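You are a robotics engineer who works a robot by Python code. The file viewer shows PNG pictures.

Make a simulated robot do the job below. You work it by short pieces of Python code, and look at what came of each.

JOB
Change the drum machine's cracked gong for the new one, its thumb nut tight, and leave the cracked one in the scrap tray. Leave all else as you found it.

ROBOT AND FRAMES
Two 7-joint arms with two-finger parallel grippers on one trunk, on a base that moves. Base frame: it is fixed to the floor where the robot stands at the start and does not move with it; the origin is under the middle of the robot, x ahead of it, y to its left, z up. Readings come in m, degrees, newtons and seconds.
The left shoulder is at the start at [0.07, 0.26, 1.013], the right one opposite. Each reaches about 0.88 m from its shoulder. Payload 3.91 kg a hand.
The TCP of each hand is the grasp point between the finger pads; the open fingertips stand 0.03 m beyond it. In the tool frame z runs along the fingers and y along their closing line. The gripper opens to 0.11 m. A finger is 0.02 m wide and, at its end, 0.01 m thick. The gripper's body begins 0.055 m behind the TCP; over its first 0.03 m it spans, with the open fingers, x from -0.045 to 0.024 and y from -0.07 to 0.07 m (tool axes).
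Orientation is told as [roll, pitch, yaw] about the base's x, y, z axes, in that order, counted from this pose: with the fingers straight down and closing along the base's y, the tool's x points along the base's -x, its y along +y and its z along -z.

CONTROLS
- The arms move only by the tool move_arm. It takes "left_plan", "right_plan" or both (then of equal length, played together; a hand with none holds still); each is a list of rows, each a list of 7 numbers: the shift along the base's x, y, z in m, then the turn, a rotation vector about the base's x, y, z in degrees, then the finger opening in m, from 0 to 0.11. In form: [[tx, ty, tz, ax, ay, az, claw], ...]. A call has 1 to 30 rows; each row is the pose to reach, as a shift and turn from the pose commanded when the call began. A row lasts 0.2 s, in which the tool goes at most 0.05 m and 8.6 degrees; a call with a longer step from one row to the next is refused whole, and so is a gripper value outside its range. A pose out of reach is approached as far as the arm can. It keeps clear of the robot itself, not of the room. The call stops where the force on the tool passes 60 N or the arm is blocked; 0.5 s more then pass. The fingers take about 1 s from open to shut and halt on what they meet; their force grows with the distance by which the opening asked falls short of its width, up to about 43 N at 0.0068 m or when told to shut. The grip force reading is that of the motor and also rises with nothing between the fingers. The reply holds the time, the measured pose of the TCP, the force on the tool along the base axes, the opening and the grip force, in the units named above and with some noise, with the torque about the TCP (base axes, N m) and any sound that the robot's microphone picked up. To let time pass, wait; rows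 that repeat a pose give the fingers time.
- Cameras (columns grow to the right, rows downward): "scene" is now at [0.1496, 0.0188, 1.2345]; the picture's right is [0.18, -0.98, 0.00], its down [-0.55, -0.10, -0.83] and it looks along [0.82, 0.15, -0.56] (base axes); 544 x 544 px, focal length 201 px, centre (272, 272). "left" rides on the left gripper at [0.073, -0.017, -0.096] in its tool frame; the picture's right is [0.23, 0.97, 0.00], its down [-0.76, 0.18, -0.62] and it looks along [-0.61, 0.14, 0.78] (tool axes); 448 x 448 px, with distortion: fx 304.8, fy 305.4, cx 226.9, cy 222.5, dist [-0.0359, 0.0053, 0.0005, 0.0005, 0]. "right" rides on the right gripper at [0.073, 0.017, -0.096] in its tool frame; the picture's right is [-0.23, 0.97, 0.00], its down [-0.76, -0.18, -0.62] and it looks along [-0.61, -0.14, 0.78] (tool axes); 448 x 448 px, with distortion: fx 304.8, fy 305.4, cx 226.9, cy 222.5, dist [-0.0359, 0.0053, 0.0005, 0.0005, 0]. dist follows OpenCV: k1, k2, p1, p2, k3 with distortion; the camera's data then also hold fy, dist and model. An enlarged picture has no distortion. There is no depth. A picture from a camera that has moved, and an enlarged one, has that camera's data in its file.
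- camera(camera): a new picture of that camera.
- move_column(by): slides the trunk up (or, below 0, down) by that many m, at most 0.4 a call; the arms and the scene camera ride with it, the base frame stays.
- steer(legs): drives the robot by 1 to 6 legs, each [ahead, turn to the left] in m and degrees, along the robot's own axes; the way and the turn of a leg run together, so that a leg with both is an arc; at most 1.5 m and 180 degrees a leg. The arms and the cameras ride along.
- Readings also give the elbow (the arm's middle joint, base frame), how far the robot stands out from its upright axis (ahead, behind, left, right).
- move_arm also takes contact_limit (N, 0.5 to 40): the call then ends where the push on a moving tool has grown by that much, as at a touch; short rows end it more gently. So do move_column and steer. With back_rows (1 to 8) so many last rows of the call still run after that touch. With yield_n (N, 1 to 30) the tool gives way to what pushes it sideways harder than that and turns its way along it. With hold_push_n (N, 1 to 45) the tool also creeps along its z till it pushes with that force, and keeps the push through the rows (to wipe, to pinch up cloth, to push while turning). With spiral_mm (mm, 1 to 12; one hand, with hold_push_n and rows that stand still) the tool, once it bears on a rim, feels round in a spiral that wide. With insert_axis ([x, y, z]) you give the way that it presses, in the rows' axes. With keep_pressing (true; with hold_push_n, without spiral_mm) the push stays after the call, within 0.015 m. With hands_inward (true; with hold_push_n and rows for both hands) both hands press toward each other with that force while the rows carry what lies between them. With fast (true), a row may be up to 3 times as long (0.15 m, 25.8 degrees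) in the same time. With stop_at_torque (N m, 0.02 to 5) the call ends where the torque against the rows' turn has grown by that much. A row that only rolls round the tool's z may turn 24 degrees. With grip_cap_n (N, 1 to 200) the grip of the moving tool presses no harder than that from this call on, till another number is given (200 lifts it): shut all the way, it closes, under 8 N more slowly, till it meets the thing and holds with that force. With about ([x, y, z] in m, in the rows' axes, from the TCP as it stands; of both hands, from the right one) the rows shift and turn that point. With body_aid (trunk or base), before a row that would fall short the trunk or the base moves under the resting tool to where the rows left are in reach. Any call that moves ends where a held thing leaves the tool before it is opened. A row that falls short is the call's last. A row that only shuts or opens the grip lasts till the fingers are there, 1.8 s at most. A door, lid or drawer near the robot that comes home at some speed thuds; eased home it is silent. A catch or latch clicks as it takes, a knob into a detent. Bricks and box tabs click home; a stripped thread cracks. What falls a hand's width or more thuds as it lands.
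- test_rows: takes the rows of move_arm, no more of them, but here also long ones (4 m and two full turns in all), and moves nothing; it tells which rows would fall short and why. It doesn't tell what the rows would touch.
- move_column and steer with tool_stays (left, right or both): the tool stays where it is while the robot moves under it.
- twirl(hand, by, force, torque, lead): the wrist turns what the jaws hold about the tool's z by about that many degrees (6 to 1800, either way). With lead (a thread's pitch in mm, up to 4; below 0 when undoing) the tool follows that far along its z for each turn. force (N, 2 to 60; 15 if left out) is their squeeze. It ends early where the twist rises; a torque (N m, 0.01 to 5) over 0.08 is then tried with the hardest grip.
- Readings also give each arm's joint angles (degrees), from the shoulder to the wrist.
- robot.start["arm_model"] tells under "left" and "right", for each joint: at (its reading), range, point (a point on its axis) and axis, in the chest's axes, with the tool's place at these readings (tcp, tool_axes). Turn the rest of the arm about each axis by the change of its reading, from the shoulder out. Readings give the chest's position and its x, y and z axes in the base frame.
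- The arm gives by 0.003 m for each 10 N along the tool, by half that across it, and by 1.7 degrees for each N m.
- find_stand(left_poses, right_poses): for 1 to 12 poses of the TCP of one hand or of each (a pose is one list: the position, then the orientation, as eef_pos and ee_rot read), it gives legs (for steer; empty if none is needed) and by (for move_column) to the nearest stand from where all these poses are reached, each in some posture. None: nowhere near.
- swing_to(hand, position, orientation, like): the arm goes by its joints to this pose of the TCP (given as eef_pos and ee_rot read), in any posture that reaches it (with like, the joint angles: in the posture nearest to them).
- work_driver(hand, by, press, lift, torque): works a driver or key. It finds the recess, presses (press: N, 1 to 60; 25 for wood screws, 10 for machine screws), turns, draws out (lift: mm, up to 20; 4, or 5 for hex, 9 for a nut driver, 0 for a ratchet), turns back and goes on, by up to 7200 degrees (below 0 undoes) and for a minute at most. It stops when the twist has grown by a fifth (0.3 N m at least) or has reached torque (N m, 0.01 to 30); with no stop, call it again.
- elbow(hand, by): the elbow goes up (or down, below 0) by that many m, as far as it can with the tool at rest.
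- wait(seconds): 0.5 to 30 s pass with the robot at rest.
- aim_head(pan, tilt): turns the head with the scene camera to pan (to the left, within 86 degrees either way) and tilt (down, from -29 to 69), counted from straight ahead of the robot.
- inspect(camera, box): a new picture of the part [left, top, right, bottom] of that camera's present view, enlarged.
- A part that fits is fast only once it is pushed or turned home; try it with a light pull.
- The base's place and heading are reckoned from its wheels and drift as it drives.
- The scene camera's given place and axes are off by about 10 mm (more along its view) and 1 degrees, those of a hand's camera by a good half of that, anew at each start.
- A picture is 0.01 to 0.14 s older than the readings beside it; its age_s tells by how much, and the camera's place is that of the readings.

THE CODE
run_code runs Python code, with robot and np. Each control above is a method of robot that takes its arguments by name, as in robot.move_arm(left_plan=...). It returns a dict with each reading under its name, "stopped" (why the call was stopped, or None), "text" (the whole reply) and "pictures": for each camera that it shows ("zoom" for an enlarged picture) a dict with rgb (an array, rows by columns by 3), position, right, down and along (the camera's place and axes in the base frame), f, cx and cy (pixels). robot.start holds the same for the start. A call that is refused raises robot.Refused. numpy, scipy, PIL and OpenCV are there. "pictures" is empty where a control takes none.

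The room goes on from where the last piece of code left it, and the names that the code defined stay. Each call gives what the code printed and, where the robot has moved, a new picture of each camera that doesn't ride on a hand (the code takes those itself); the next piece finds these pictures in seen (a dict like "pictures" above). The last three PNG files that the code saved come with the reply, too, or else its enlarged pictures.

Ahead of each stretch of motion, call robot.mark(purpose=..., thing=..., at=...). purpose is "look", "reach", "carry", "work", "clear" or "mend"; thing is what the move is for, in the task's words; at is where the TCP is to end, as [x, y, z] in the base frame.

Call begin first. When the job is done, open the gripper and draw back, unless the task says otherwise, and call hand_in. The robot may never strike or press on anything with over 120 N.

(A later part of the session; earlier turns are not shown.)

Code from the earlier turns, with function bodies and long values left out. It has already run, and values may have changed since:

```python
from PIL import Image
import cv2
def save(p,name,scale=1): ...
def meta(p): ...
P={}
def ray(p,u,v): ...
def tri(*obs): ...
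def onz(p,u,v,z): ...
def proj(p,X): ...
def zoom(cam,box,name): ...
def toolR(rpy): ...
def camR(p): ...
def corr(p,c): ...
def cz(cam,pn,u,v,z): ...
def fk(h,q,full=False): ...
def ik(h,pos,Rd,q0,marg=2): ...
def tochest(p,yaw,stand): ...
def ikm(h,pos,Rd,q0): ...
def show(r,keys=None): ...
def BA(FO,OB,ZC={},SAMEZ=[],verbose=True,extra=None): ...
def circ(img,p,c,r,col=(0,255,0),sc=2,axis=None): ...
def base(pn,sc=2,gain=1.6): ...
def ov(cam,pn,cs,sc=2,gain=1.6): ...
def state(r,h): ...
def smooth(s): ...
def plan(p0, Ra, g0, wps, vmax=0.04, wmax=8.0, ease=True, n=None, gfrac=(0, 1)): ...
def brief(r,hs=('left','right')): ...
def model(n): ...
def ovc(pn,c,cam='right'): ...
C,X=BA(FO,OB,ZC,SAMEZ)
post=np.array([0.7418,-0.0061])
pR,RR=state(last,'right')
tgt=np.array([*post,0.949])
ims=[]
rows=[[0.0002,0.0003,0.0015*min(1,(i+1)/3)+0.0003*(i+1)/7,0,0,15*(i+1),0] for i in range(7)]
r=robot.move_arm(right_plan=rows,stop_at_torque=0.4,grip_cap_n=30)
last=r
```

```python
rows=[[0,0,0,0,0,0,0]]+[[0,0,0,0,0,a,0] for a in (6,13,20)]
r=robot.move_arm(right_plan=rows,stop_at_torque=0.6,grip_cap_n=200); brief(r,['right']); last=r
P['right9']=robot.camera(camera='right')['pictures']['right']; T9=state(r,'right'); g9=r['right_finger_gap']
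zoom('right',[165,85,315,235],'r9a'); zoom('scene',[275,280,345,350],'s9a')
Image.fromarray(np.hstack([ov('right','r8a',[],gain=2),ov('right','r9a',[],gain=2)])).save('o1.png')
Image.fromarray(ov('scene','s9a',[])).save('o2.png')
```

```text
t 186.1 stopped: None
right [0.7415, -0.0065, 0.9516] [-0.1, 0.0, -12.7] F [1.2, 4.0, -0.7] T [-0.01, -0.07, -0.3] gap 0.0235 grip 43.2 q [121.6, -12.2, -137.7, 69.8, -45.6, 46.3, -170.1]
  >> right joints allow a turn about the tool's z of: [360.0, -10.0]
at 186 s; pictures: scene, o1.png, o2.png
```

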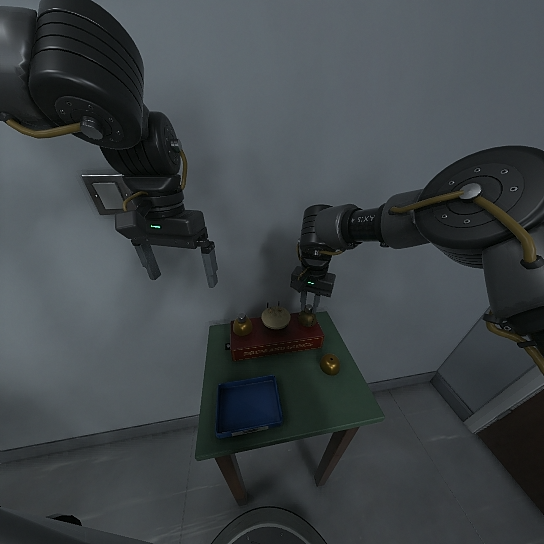

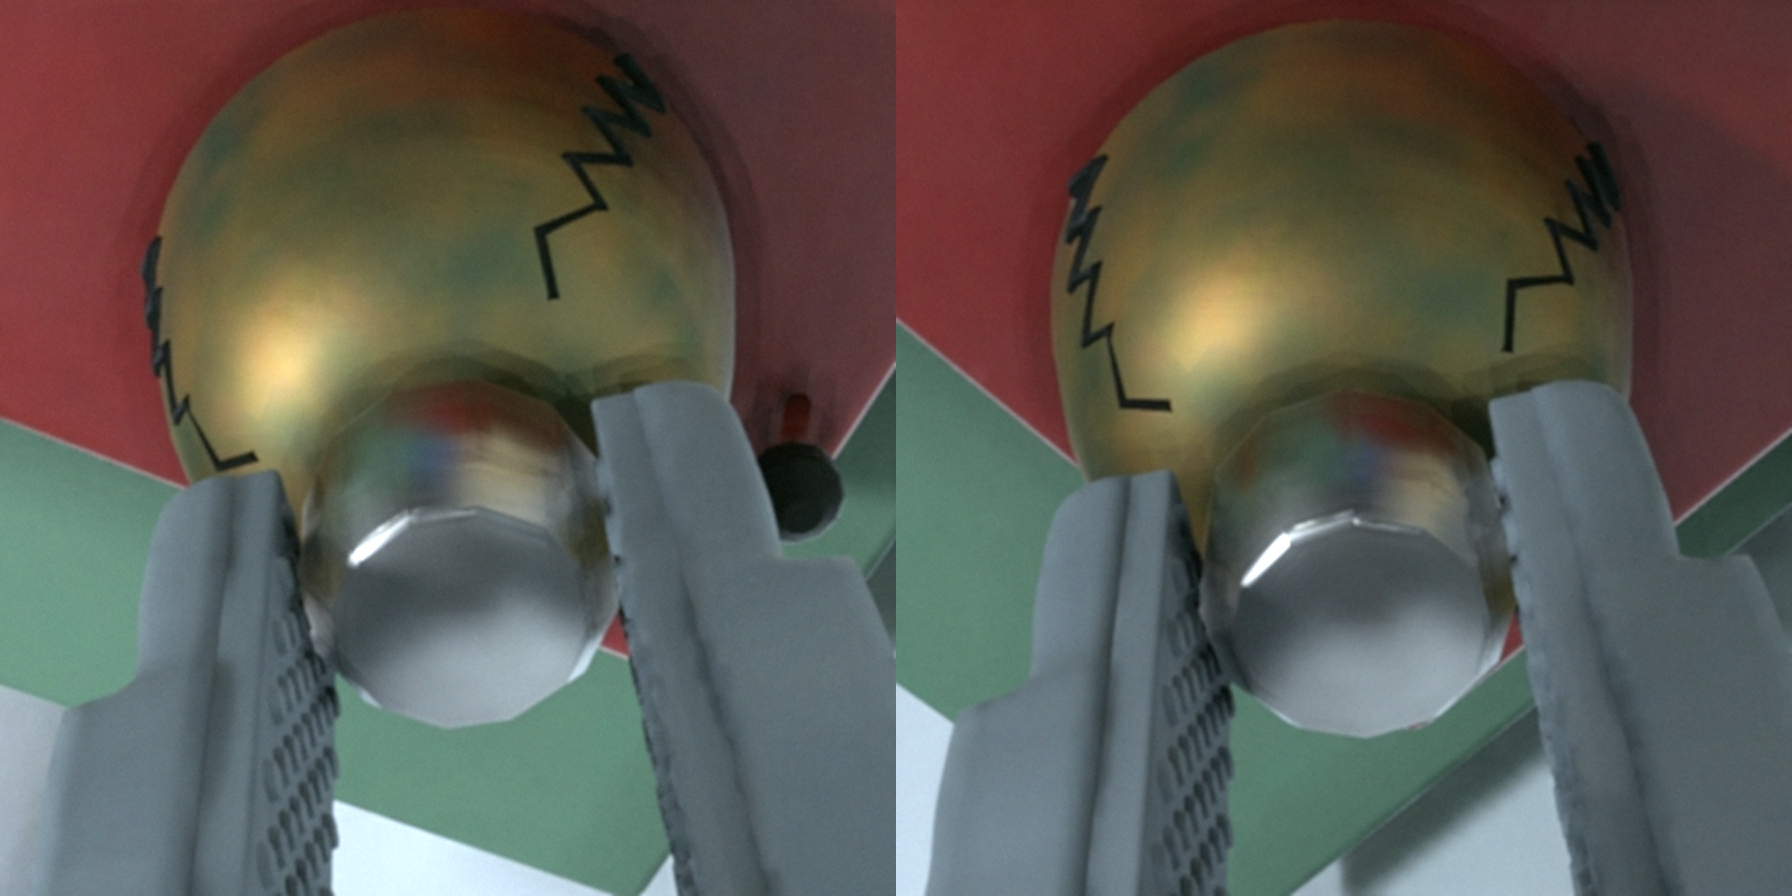

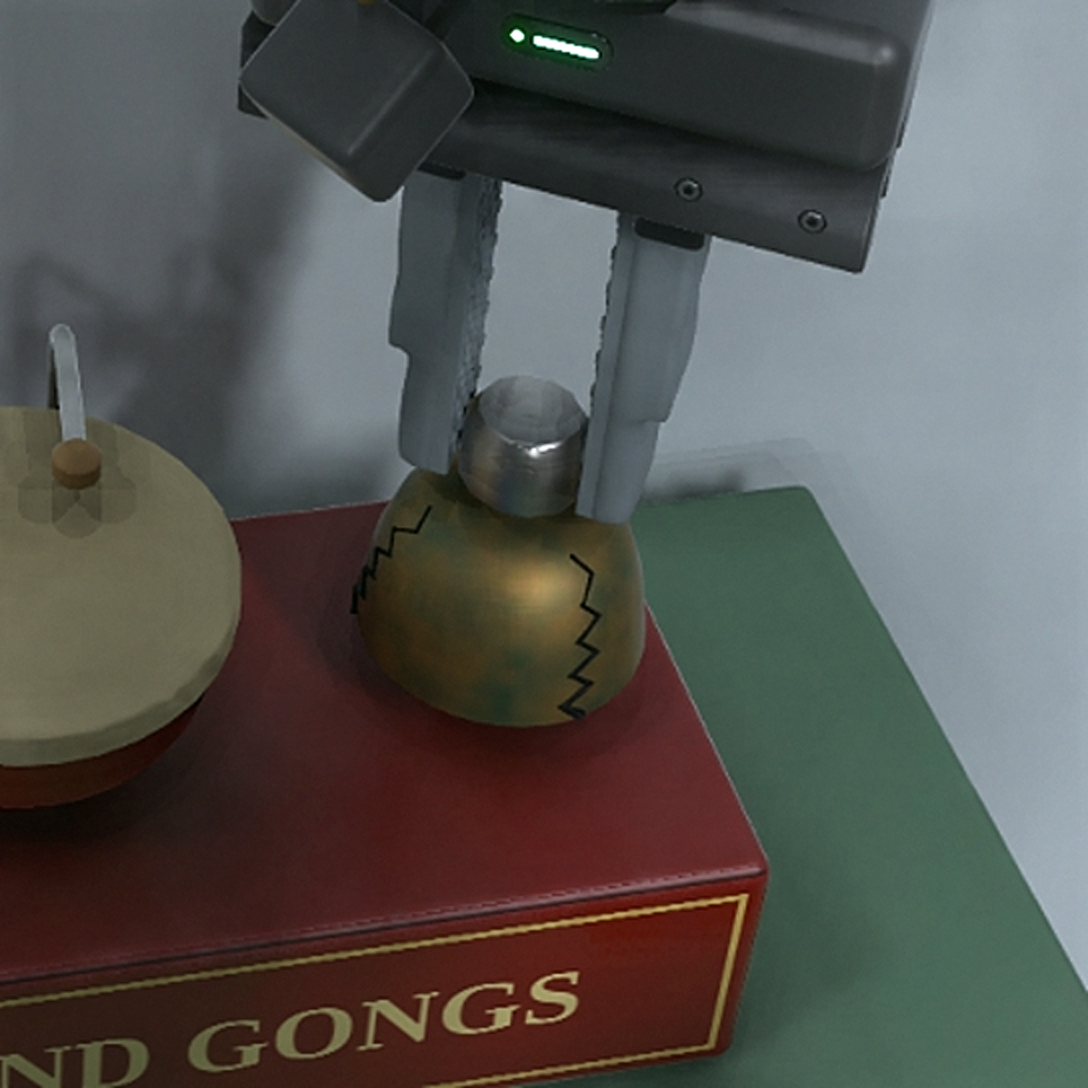

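```python
robot.mark(purpose="work",thing="thumb nut",at=[0.7415,-0.0062,0.96])
rows=[[0,0.0004,0,0,0,-1.0,0]]+[[0,0.0004,z,0,0,-1.0,0] for z in (0.001,0.002,0.003,0.004,0.005,0.006,0.008,0.011,0.015)]
r=robot.move_arm(right_plan=rows,contact_limit=14); brief(r,['right']); last=r
def snapR(k):
    P['right%d'%k]=robot.camera(camera='right')['pictures']['right']
    zoom('right',[165,85,315,235],'r%da'%k); zoom('scene',[275,280,345,350],'s%da'%k)
    Image.fromarray(np.hstack([ov('right','r%da'%(k-1),[],gain=2),ov('right','r%da'%k,[],gain=2)])).save('o1.png')
    Image.fromarray(np.hstack([ov('scene','s%da'%(k-1),[],sc=3,gain=2)[450:950,550:1050],ov('scene','s%da'%k,[],sc=3,gain=2)[450:950,550:1050]])).save('o2.png')
snapR(10)
```

```text
t 188.6 stopped: None
right [0.7424, -0.0079, 0.9666] [-0.2, -0.2, -13.1] F [0.1, -0.6, 0.0] T [-0.01, -0.01, 0.0] gap 0.025 grip 0.1 q [123.1, -12.3, -137.8, 69.2, -46.0, 48.3, -170.3]
  >> right joints allow a turn about the tool's z of: [360.0, -10.0]
at 189 s; pictures: scene, o1.png, o2.png
```

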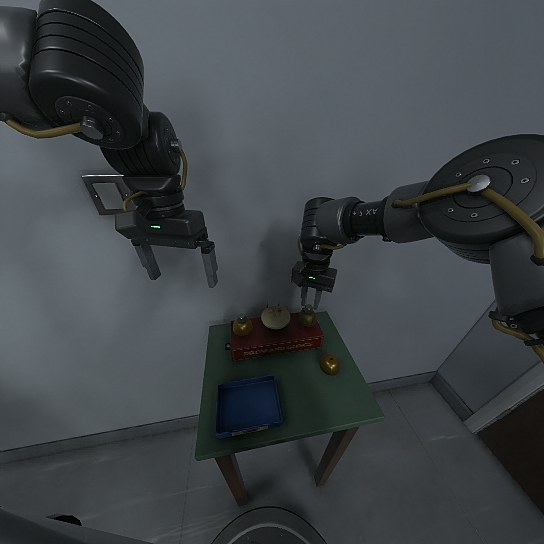

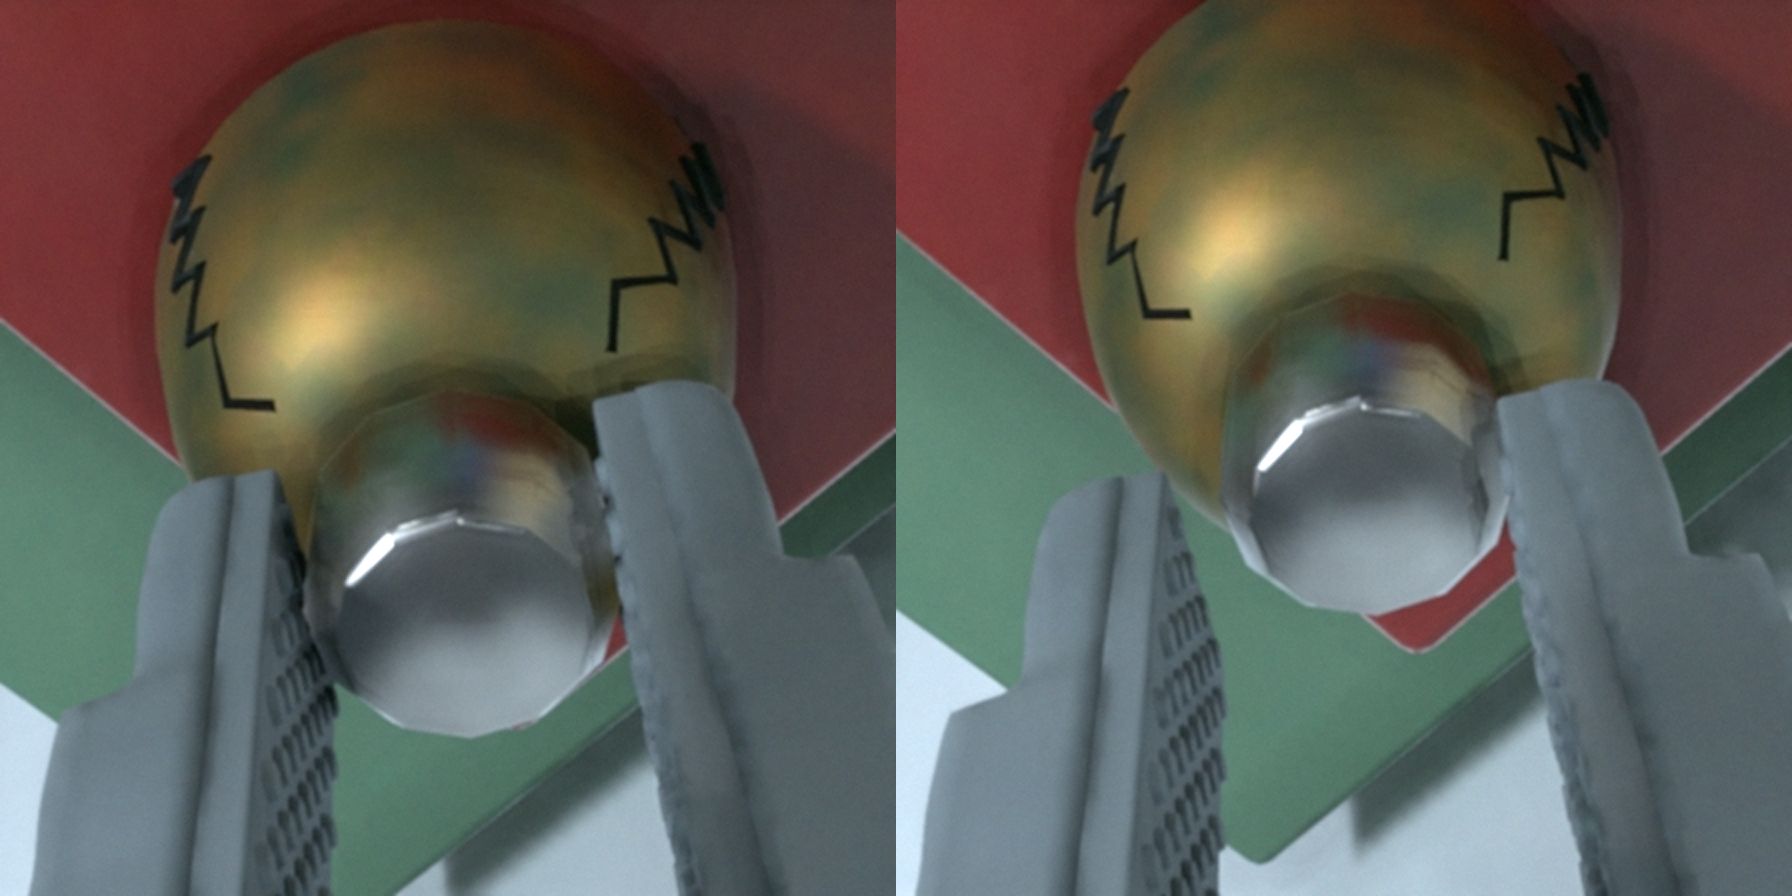

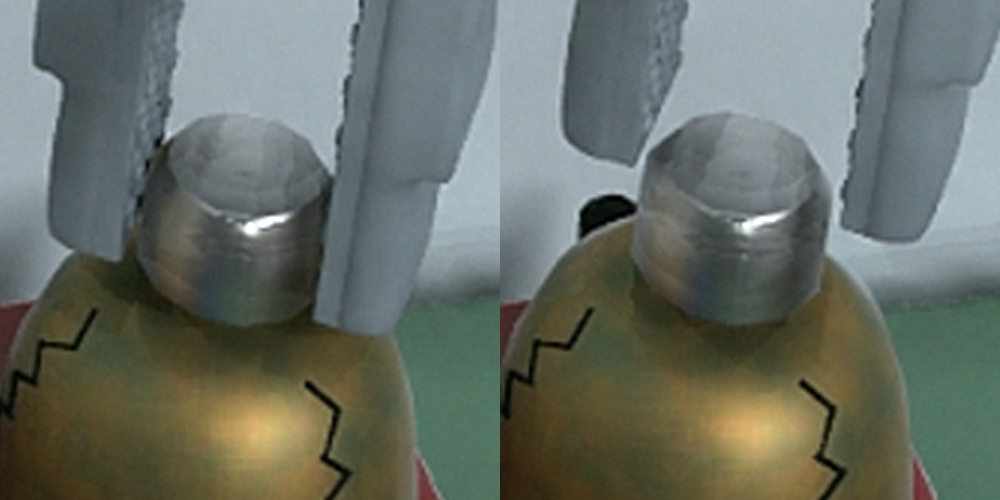

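```python
print(last['text']); print(rows)
r=robot.wait(seconds=0.5); brief(r,['right']); last=r
```

```text
time_s: 188.6
left_eef_pos: [0.5614, 0.2423, 1.1537]
left_ee_rot: [0.1, -0.1, -0.3]
left_contact_force: [0.0, 0.3, -0.3]
left_wrist_torque: [0.04, 0.01, -0.01]
left_finger_gap: 0.1101
left_gripper_force: 0.1
left_joint angles: [148.0, 32.8, -111.8, 113.7, -83.4, 48.2, 164.2]
left_elbow: [0.4049, 0.4386, 1.3913]
right_eef_pos: [0.7424, -0.0079, 0.9666]
right_ee_rot: [-0.2, -0.2, -13.1]
right_contact_force: [0.1, -0.6, 0.0]
right_wrist_torque: [-0.01, -0.01, 0.0]
right_finger_gap: 0.025
right_gripper_force: 0.1
right_joint angles: [123.1, -12.3, -137.8, 69.2, -46.0, 48.3, -170.3]
right_elbow: [0.5343, -0.1585, 1.2932]
right joints allow a turn about the tool's z of: [360.0, -10.0]
trunk travel left (down, up): [-0.623, 0.317]
robot x, y, heading: [0.1429, -0.0012, -0.2]
stands out: [0.644, 0.284, 0.515, 0.328]
chest position: [0.1451, 0.0001, 1.114]
chest axes: [[1.0, -0.0044, -0.0001], [0.0044, 1.0, 0.0], [0.0001, 0.0, 1.0]]
head pan, tilt: [10.7, 33.9]
[[0, 0.0004, 0, 0, 0, -1.0, 0], [0, 0.0004, 0.001, 0, 0, -1.0, 0], [0, 0.0004, 0.002, 0, 0, -1.0, 0], [0, 0.0004, 0.003, 0, 0, -1.0, 0], [0, 0.0004, 0.004, 0, 0, -1.0, 0], [0, 0.0004, 0.005, 0, 0, -1.0, 0], [0, 0.0004, 0.006, 0, 0, -1.0, 0], [0, 0.0004, 0.008, 0, 0, -1.0, 0], [0, 0.0004, 0.011, 0, 0, -1.0, 0], [0, 0.0004, 0.015, 0, 0, -1.0, 0]]
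t 189.5 stopped: None
right [0.7427, -0.0074, 0.9669] [-0.2, -0.1, -13.1] F [0.3, -0.2, 0.3] T [0.0, 0.01, 0.0] gap 0.0001 grip 33.1 q [123.1, -12.4, -137.9, 69.1, -46.0, 48.4, -170.3]
  >> left_mean force: [-0.32, 0.06, 0.06]
  >> right_mean force: [0.0, 0.01, 0.23]
at 190 s; pictures: scene
```

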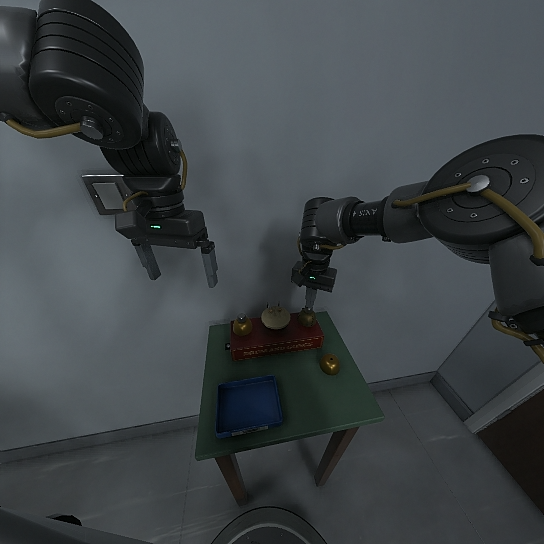

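```python
robot.mark(purpose="mend",thing="thumb nut",at=[0.7415,-0.0065,0.947])
post=np.array([0.7414,-0.0064])
pR,RR=state(last,'right')
A=-138
rows=[[0,0,0,0,0,A*(i+1)/6,0.037] for i in range(6)]
d=np.array([*post,0.947])-pR
rows+=[[d[0]*min(1,s*2),d[1]*min(1,s*2),d[2]*s,0,0,A,0.037] for s in (0.3,0.65,0.9,1.0)]
r=robot.move_arm(right_plan=rows); brief(r,['right']); last=r
r=robot.move_arm(right_plan=[[0,0,0,0,0,0,0]]); brief(r,['right']); last=r
snapR(11)
```

```text
t 191.8 stopped: None
right [0.7382, -0.0068, 0.9477] [-0.2, 0.0, -151.4] F [-0.4, -0.3, 0.7] T [0.0, 0.0, 0.0] gap 0.0372 grip 0.0 q [113.2, -8.8, -119.5, 62.4, -70.6, 35.5, -47.5]
  >> right joints allow a turn about the tool's z of: [220.0, -150.0]
t 192.6 stopped: None
right [0.7384, -0.0069, 0.9476] [-0.2, 0.0, -151.4] F [0.7, -0.3, 0.1] T [0.01, -0.05, -0.01] gap 0.0237 grip 43.1 q [113.2, -8.9, -119.6, 62.3, -70.6, 35.6, -47.6]
  >> left_mean force: [-0.27, 0.24, -0.03]
  >> right_mean force: [0.17, 0.03, -0.01]
  >> right joints allow a turn about the tool's z of: [220.0, -150.0]
at 193 s; pictures: scene, o1.png, o2.png
```

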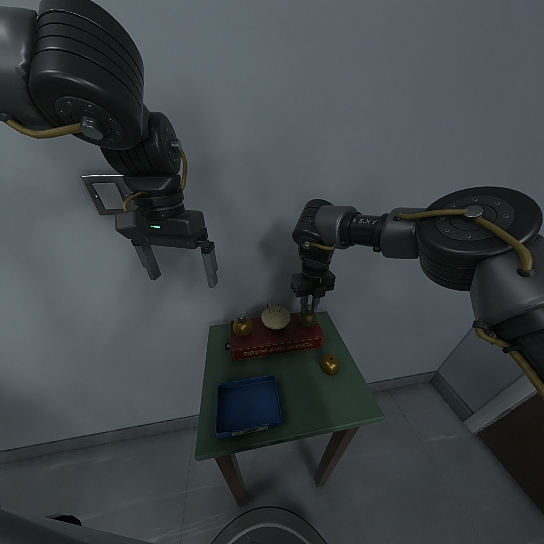

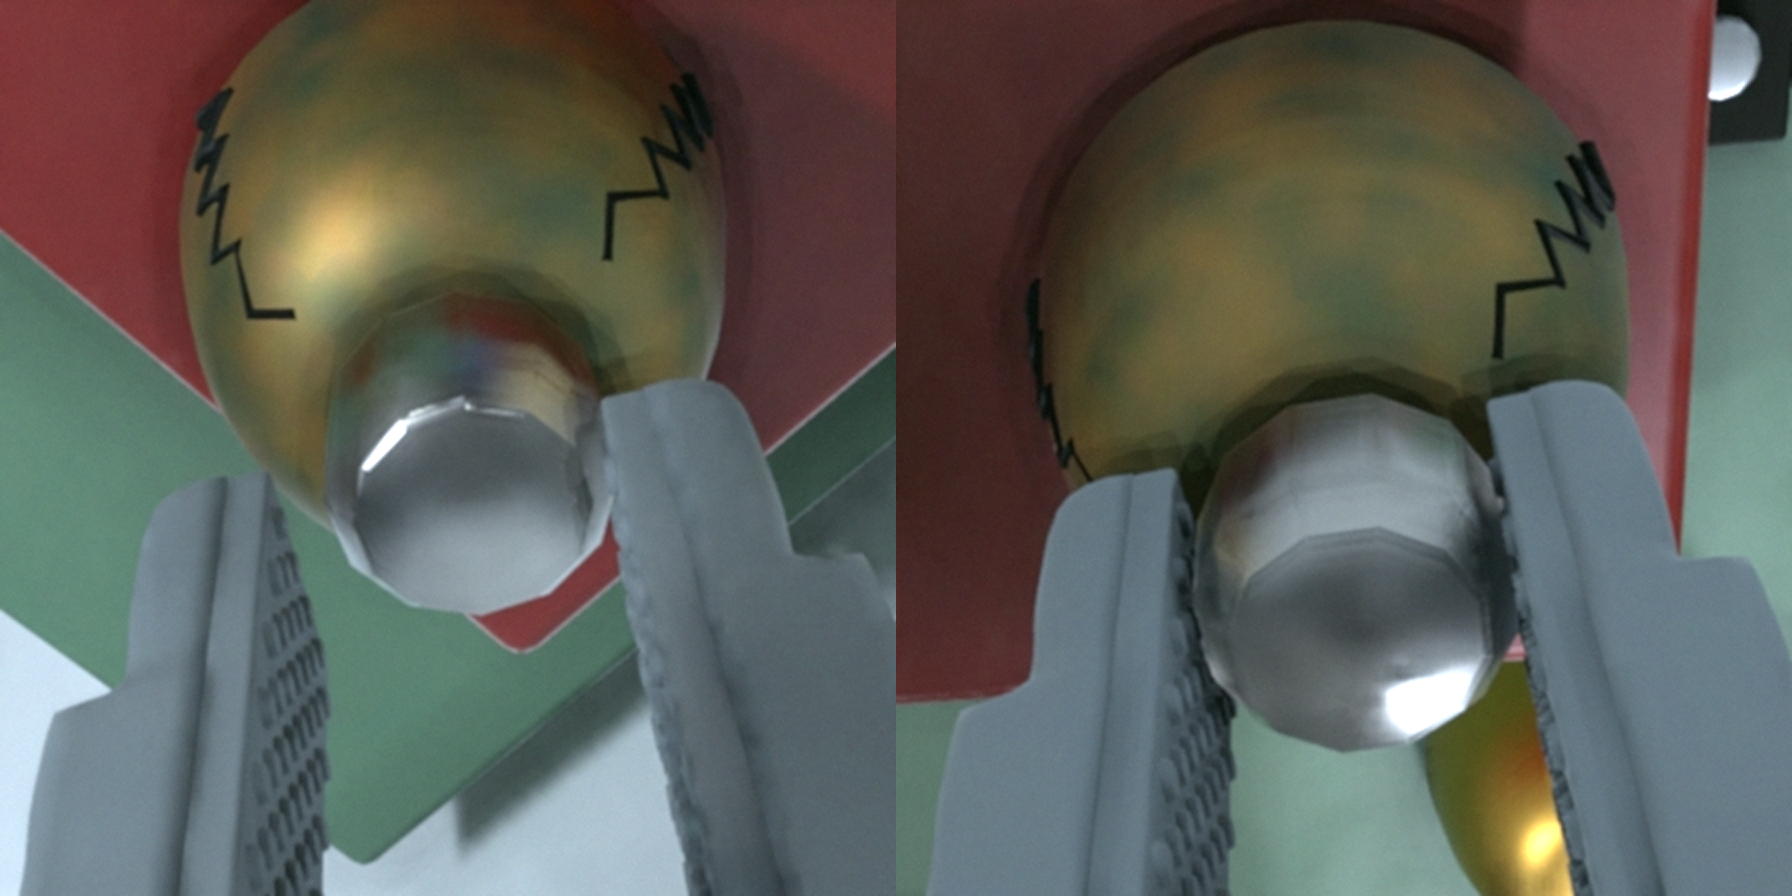

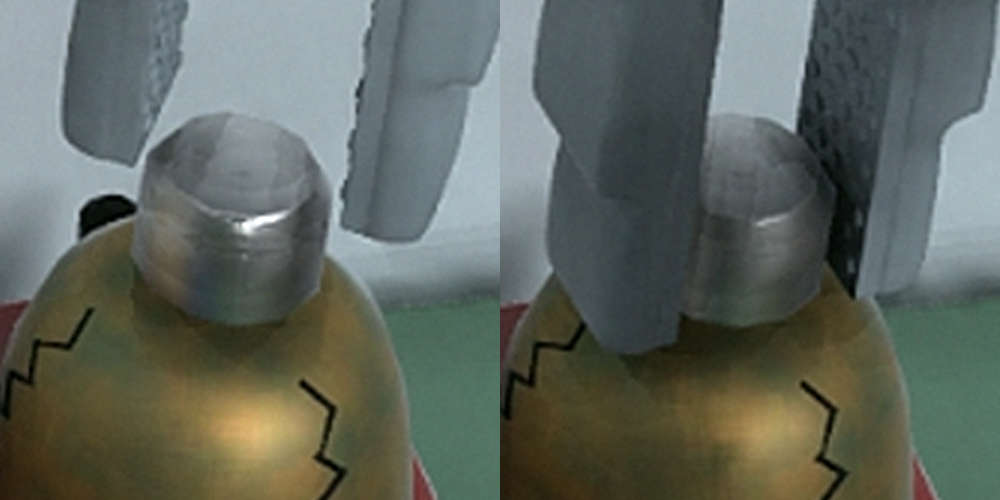

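```python
robot.mark(purpose="work",thing="thumb nut",at=[0.7415,-0.0065,0.947])
rows=[[0,0,0,0,0,a,0] for a in (5,13,23,34,45)]
r=robot.move_arm(right_plan=rows,stop_at_torque=0.7); brief(r,['right']); last=r
snapR(12)
```

```text
t 194.4 stopped: None
right [0.7411, -0.0079, 0.9469] [-0.1, 0.2, -106.8] F [1.6, -1.2, 0.1] T [-0.03, -0.06, -0.39] gap 0.0239 grip 42.8 q [117.1, -10.0, -128.3, 66.4, -59.2, 41.2, -84.8]
  >> right joints allow a turn about the tool's z of: [270.0, -100.0]
at 194 s; pictures: scene, o1.png, o2.png
```

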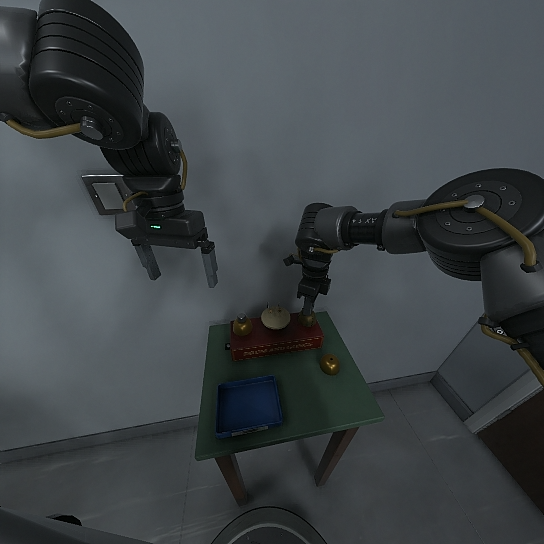

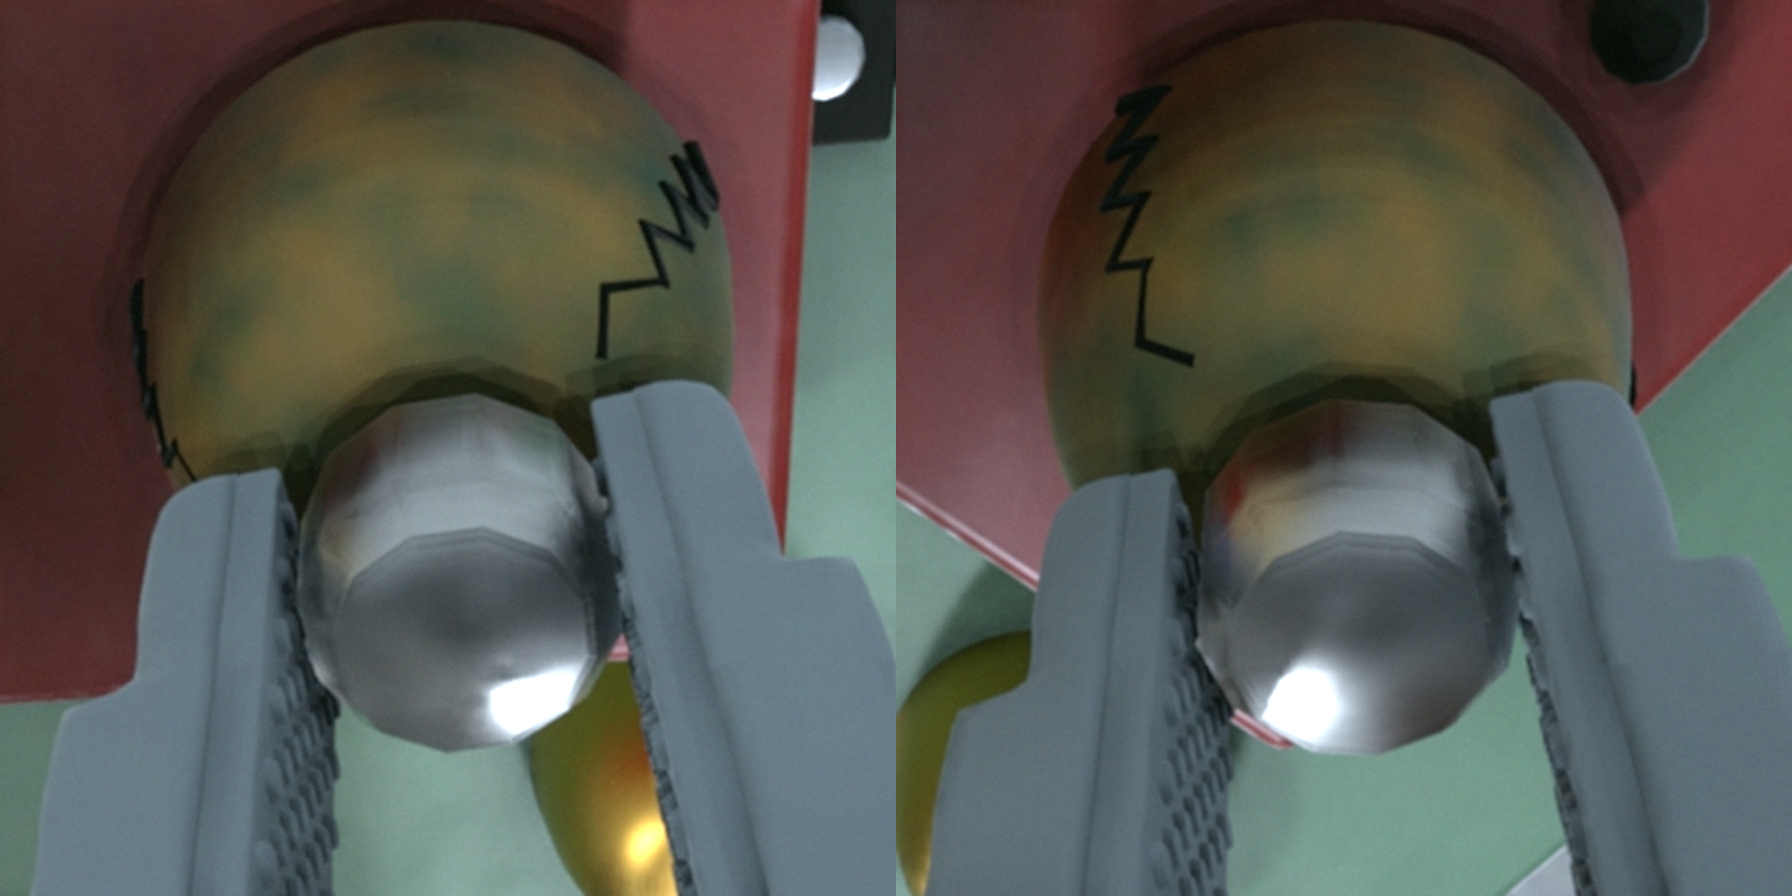

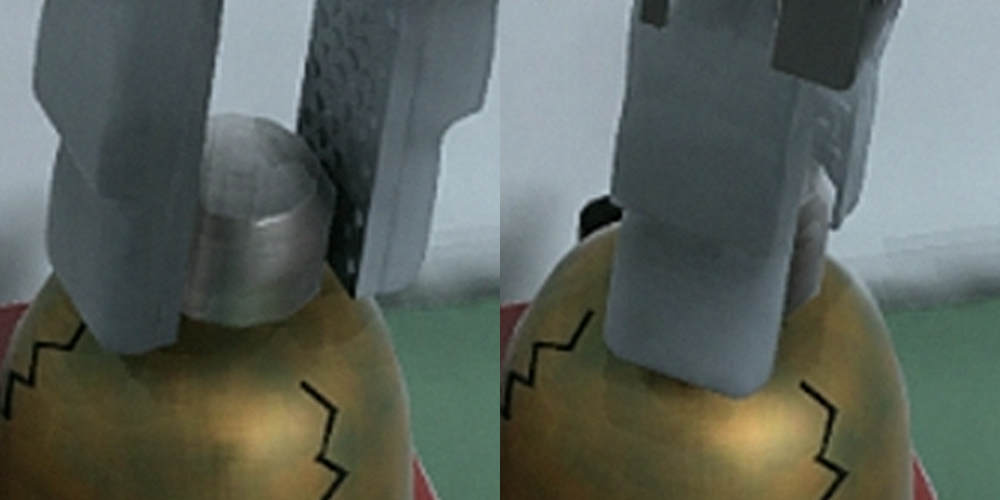

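```python
rows=[[0,0,0,0,0,-a,0] for a in (5,13,23,32,40)]
r=robot.move_arm(right_plan=rows,stop_at_torque=1.0); brief(r,['right']); last=r
snapR(13)
```

```text
t 195.8 stopped: None
right [0.7412, -0.0062, 0.9469] [-0.1, 0.0, -146.0] F [0.9, -3.6, -0.3] T [-0.03, -0.04, 0.01] gap 0.0237 grip 42.6 q [113.5, -9.1, -120.4, 62.6, -69.6, 36.0, -52.4]
  >> right joints allow a turn about the tool's z of: [230.0, -140.0]
at 196 s; pictures: scene, o1.png, o2.png
```

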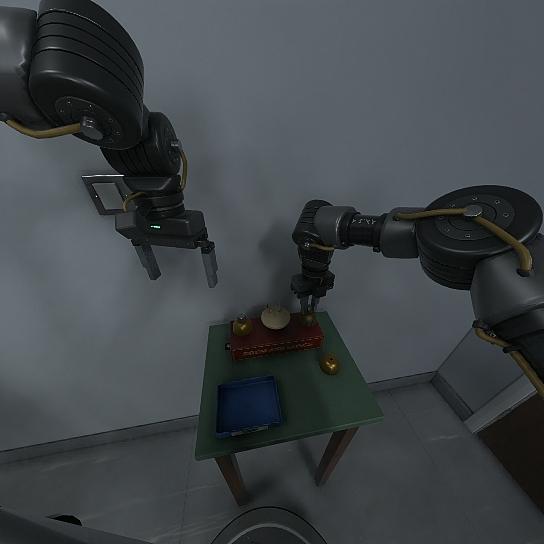

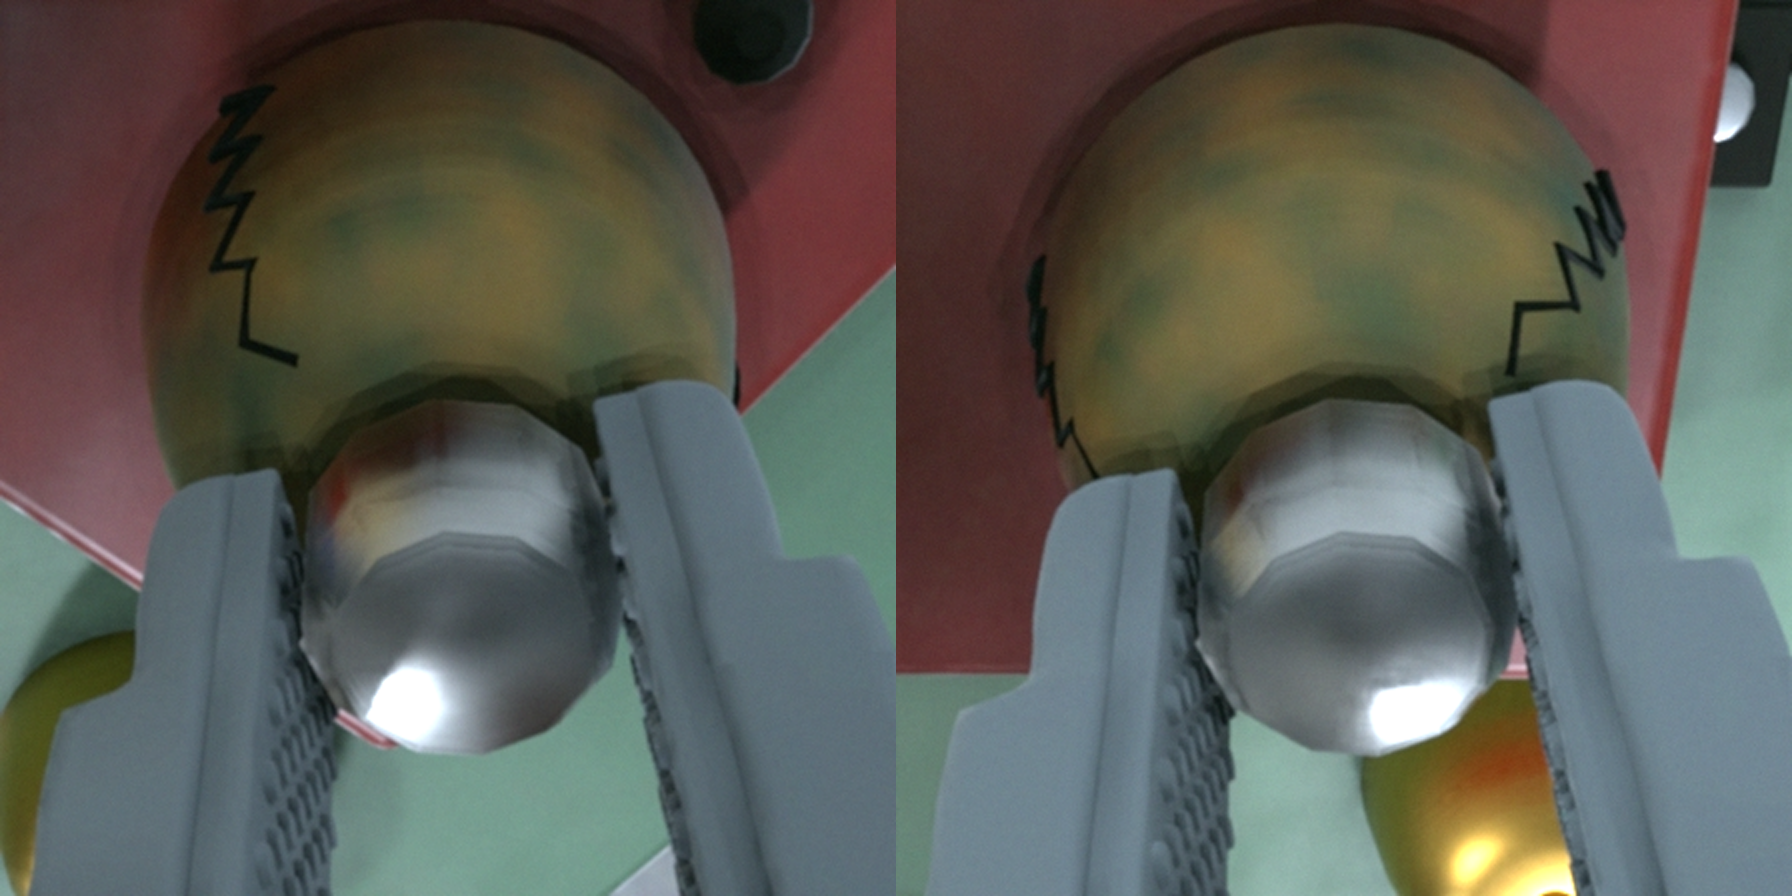

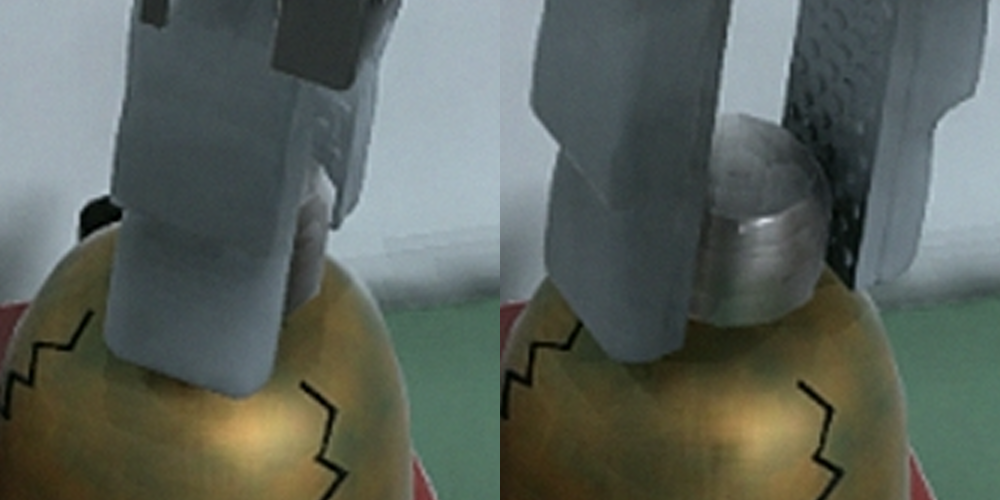

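```python
rows=[[0.0001,-0.0004,0.0025*min(1,(i+1)/3)+0.0003*(i+1)/12,0,0,8*(i+1),0] for i in range(14)]
r=robot.move_arm(right_plan=rows,stop_at_torque=0.2); brief(r,['right']); last=r
snapR(14)
```

```text
t 199.0 stopped: None
right [0.7414, -0.0065, 0.9489] [0.0, 0.0, -34.3] F [5.5, 0.0, 0.6] T [0.03, -0.12, -0.04] gap 0.0237 grip 43.4 q [119.6, -11.2, -133.3, 68.2, -52.4, 44.2, -152.8]
  >> right joints allow a turn about the tool's z of: [340.0, -30.0]
at 199 s; pictures: scene, o1.png, o2.png
```

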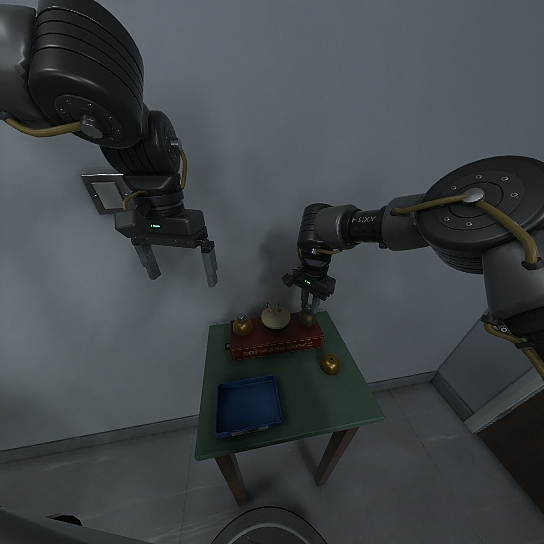

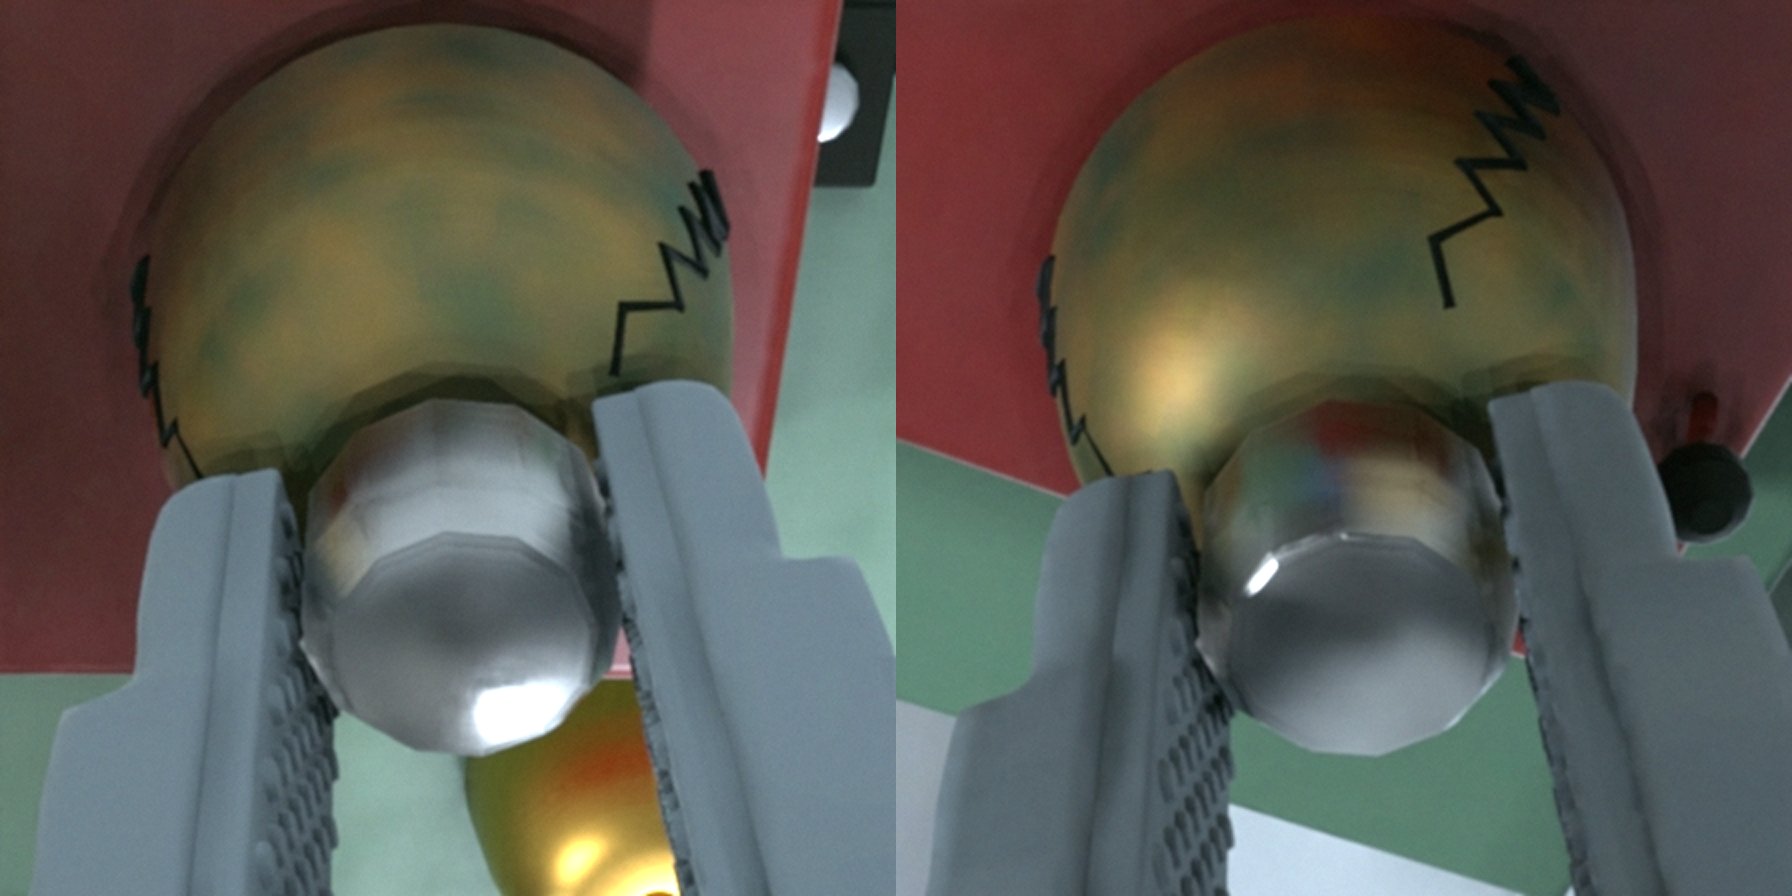

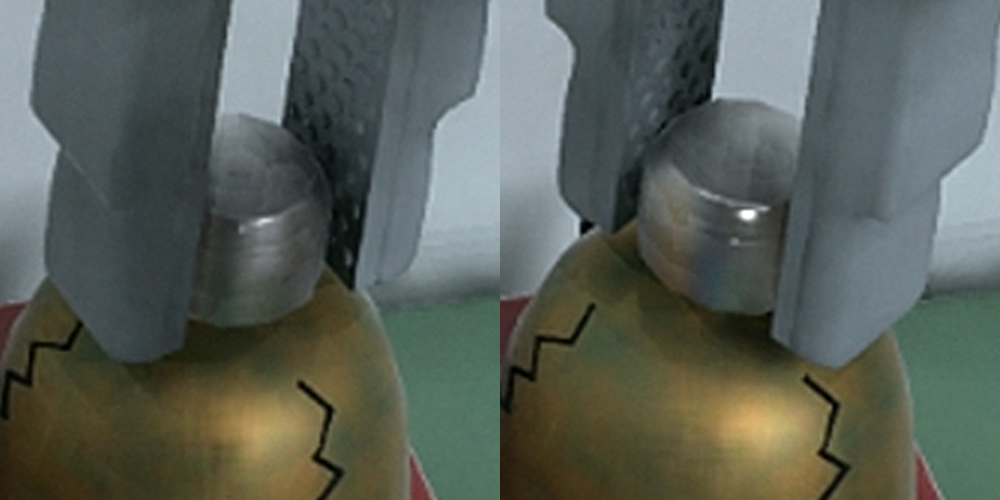

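```python
robot.mark(purpose="carry",thing="thumb nut",at=[0.742,-0.0065,0.975])
rows=[[0.0008,0,z,0,0,0,0] for z in (0.002,0.005,0.010,0.018,0.026)]
r=robot.move_arm(right_plan=rows); brief(r,['right']); last=r; T15=state(r,'right')
snapR(15)
Image.fromarray(ov('scene','s15a',[],sc=2,gain=2)).save('o2.png')
```

```text
t 200.4 stopped: None
right [0.7389, -0.0062, 0.974] [0.0, 0.1, -34.2] F [-0.5, -0.5, 0.1] T [0.01, 0.0, -0.01] gap 0.0237 grip 42.7 q [122.3, -11.5, -133.5, 67.4, -53.1, 47.5, -153.7]
  >> right joints allow a turn about the tool's z of: [340.0, -30.0]
at 200 s; pictures: scene, o1.png, o2.png
```

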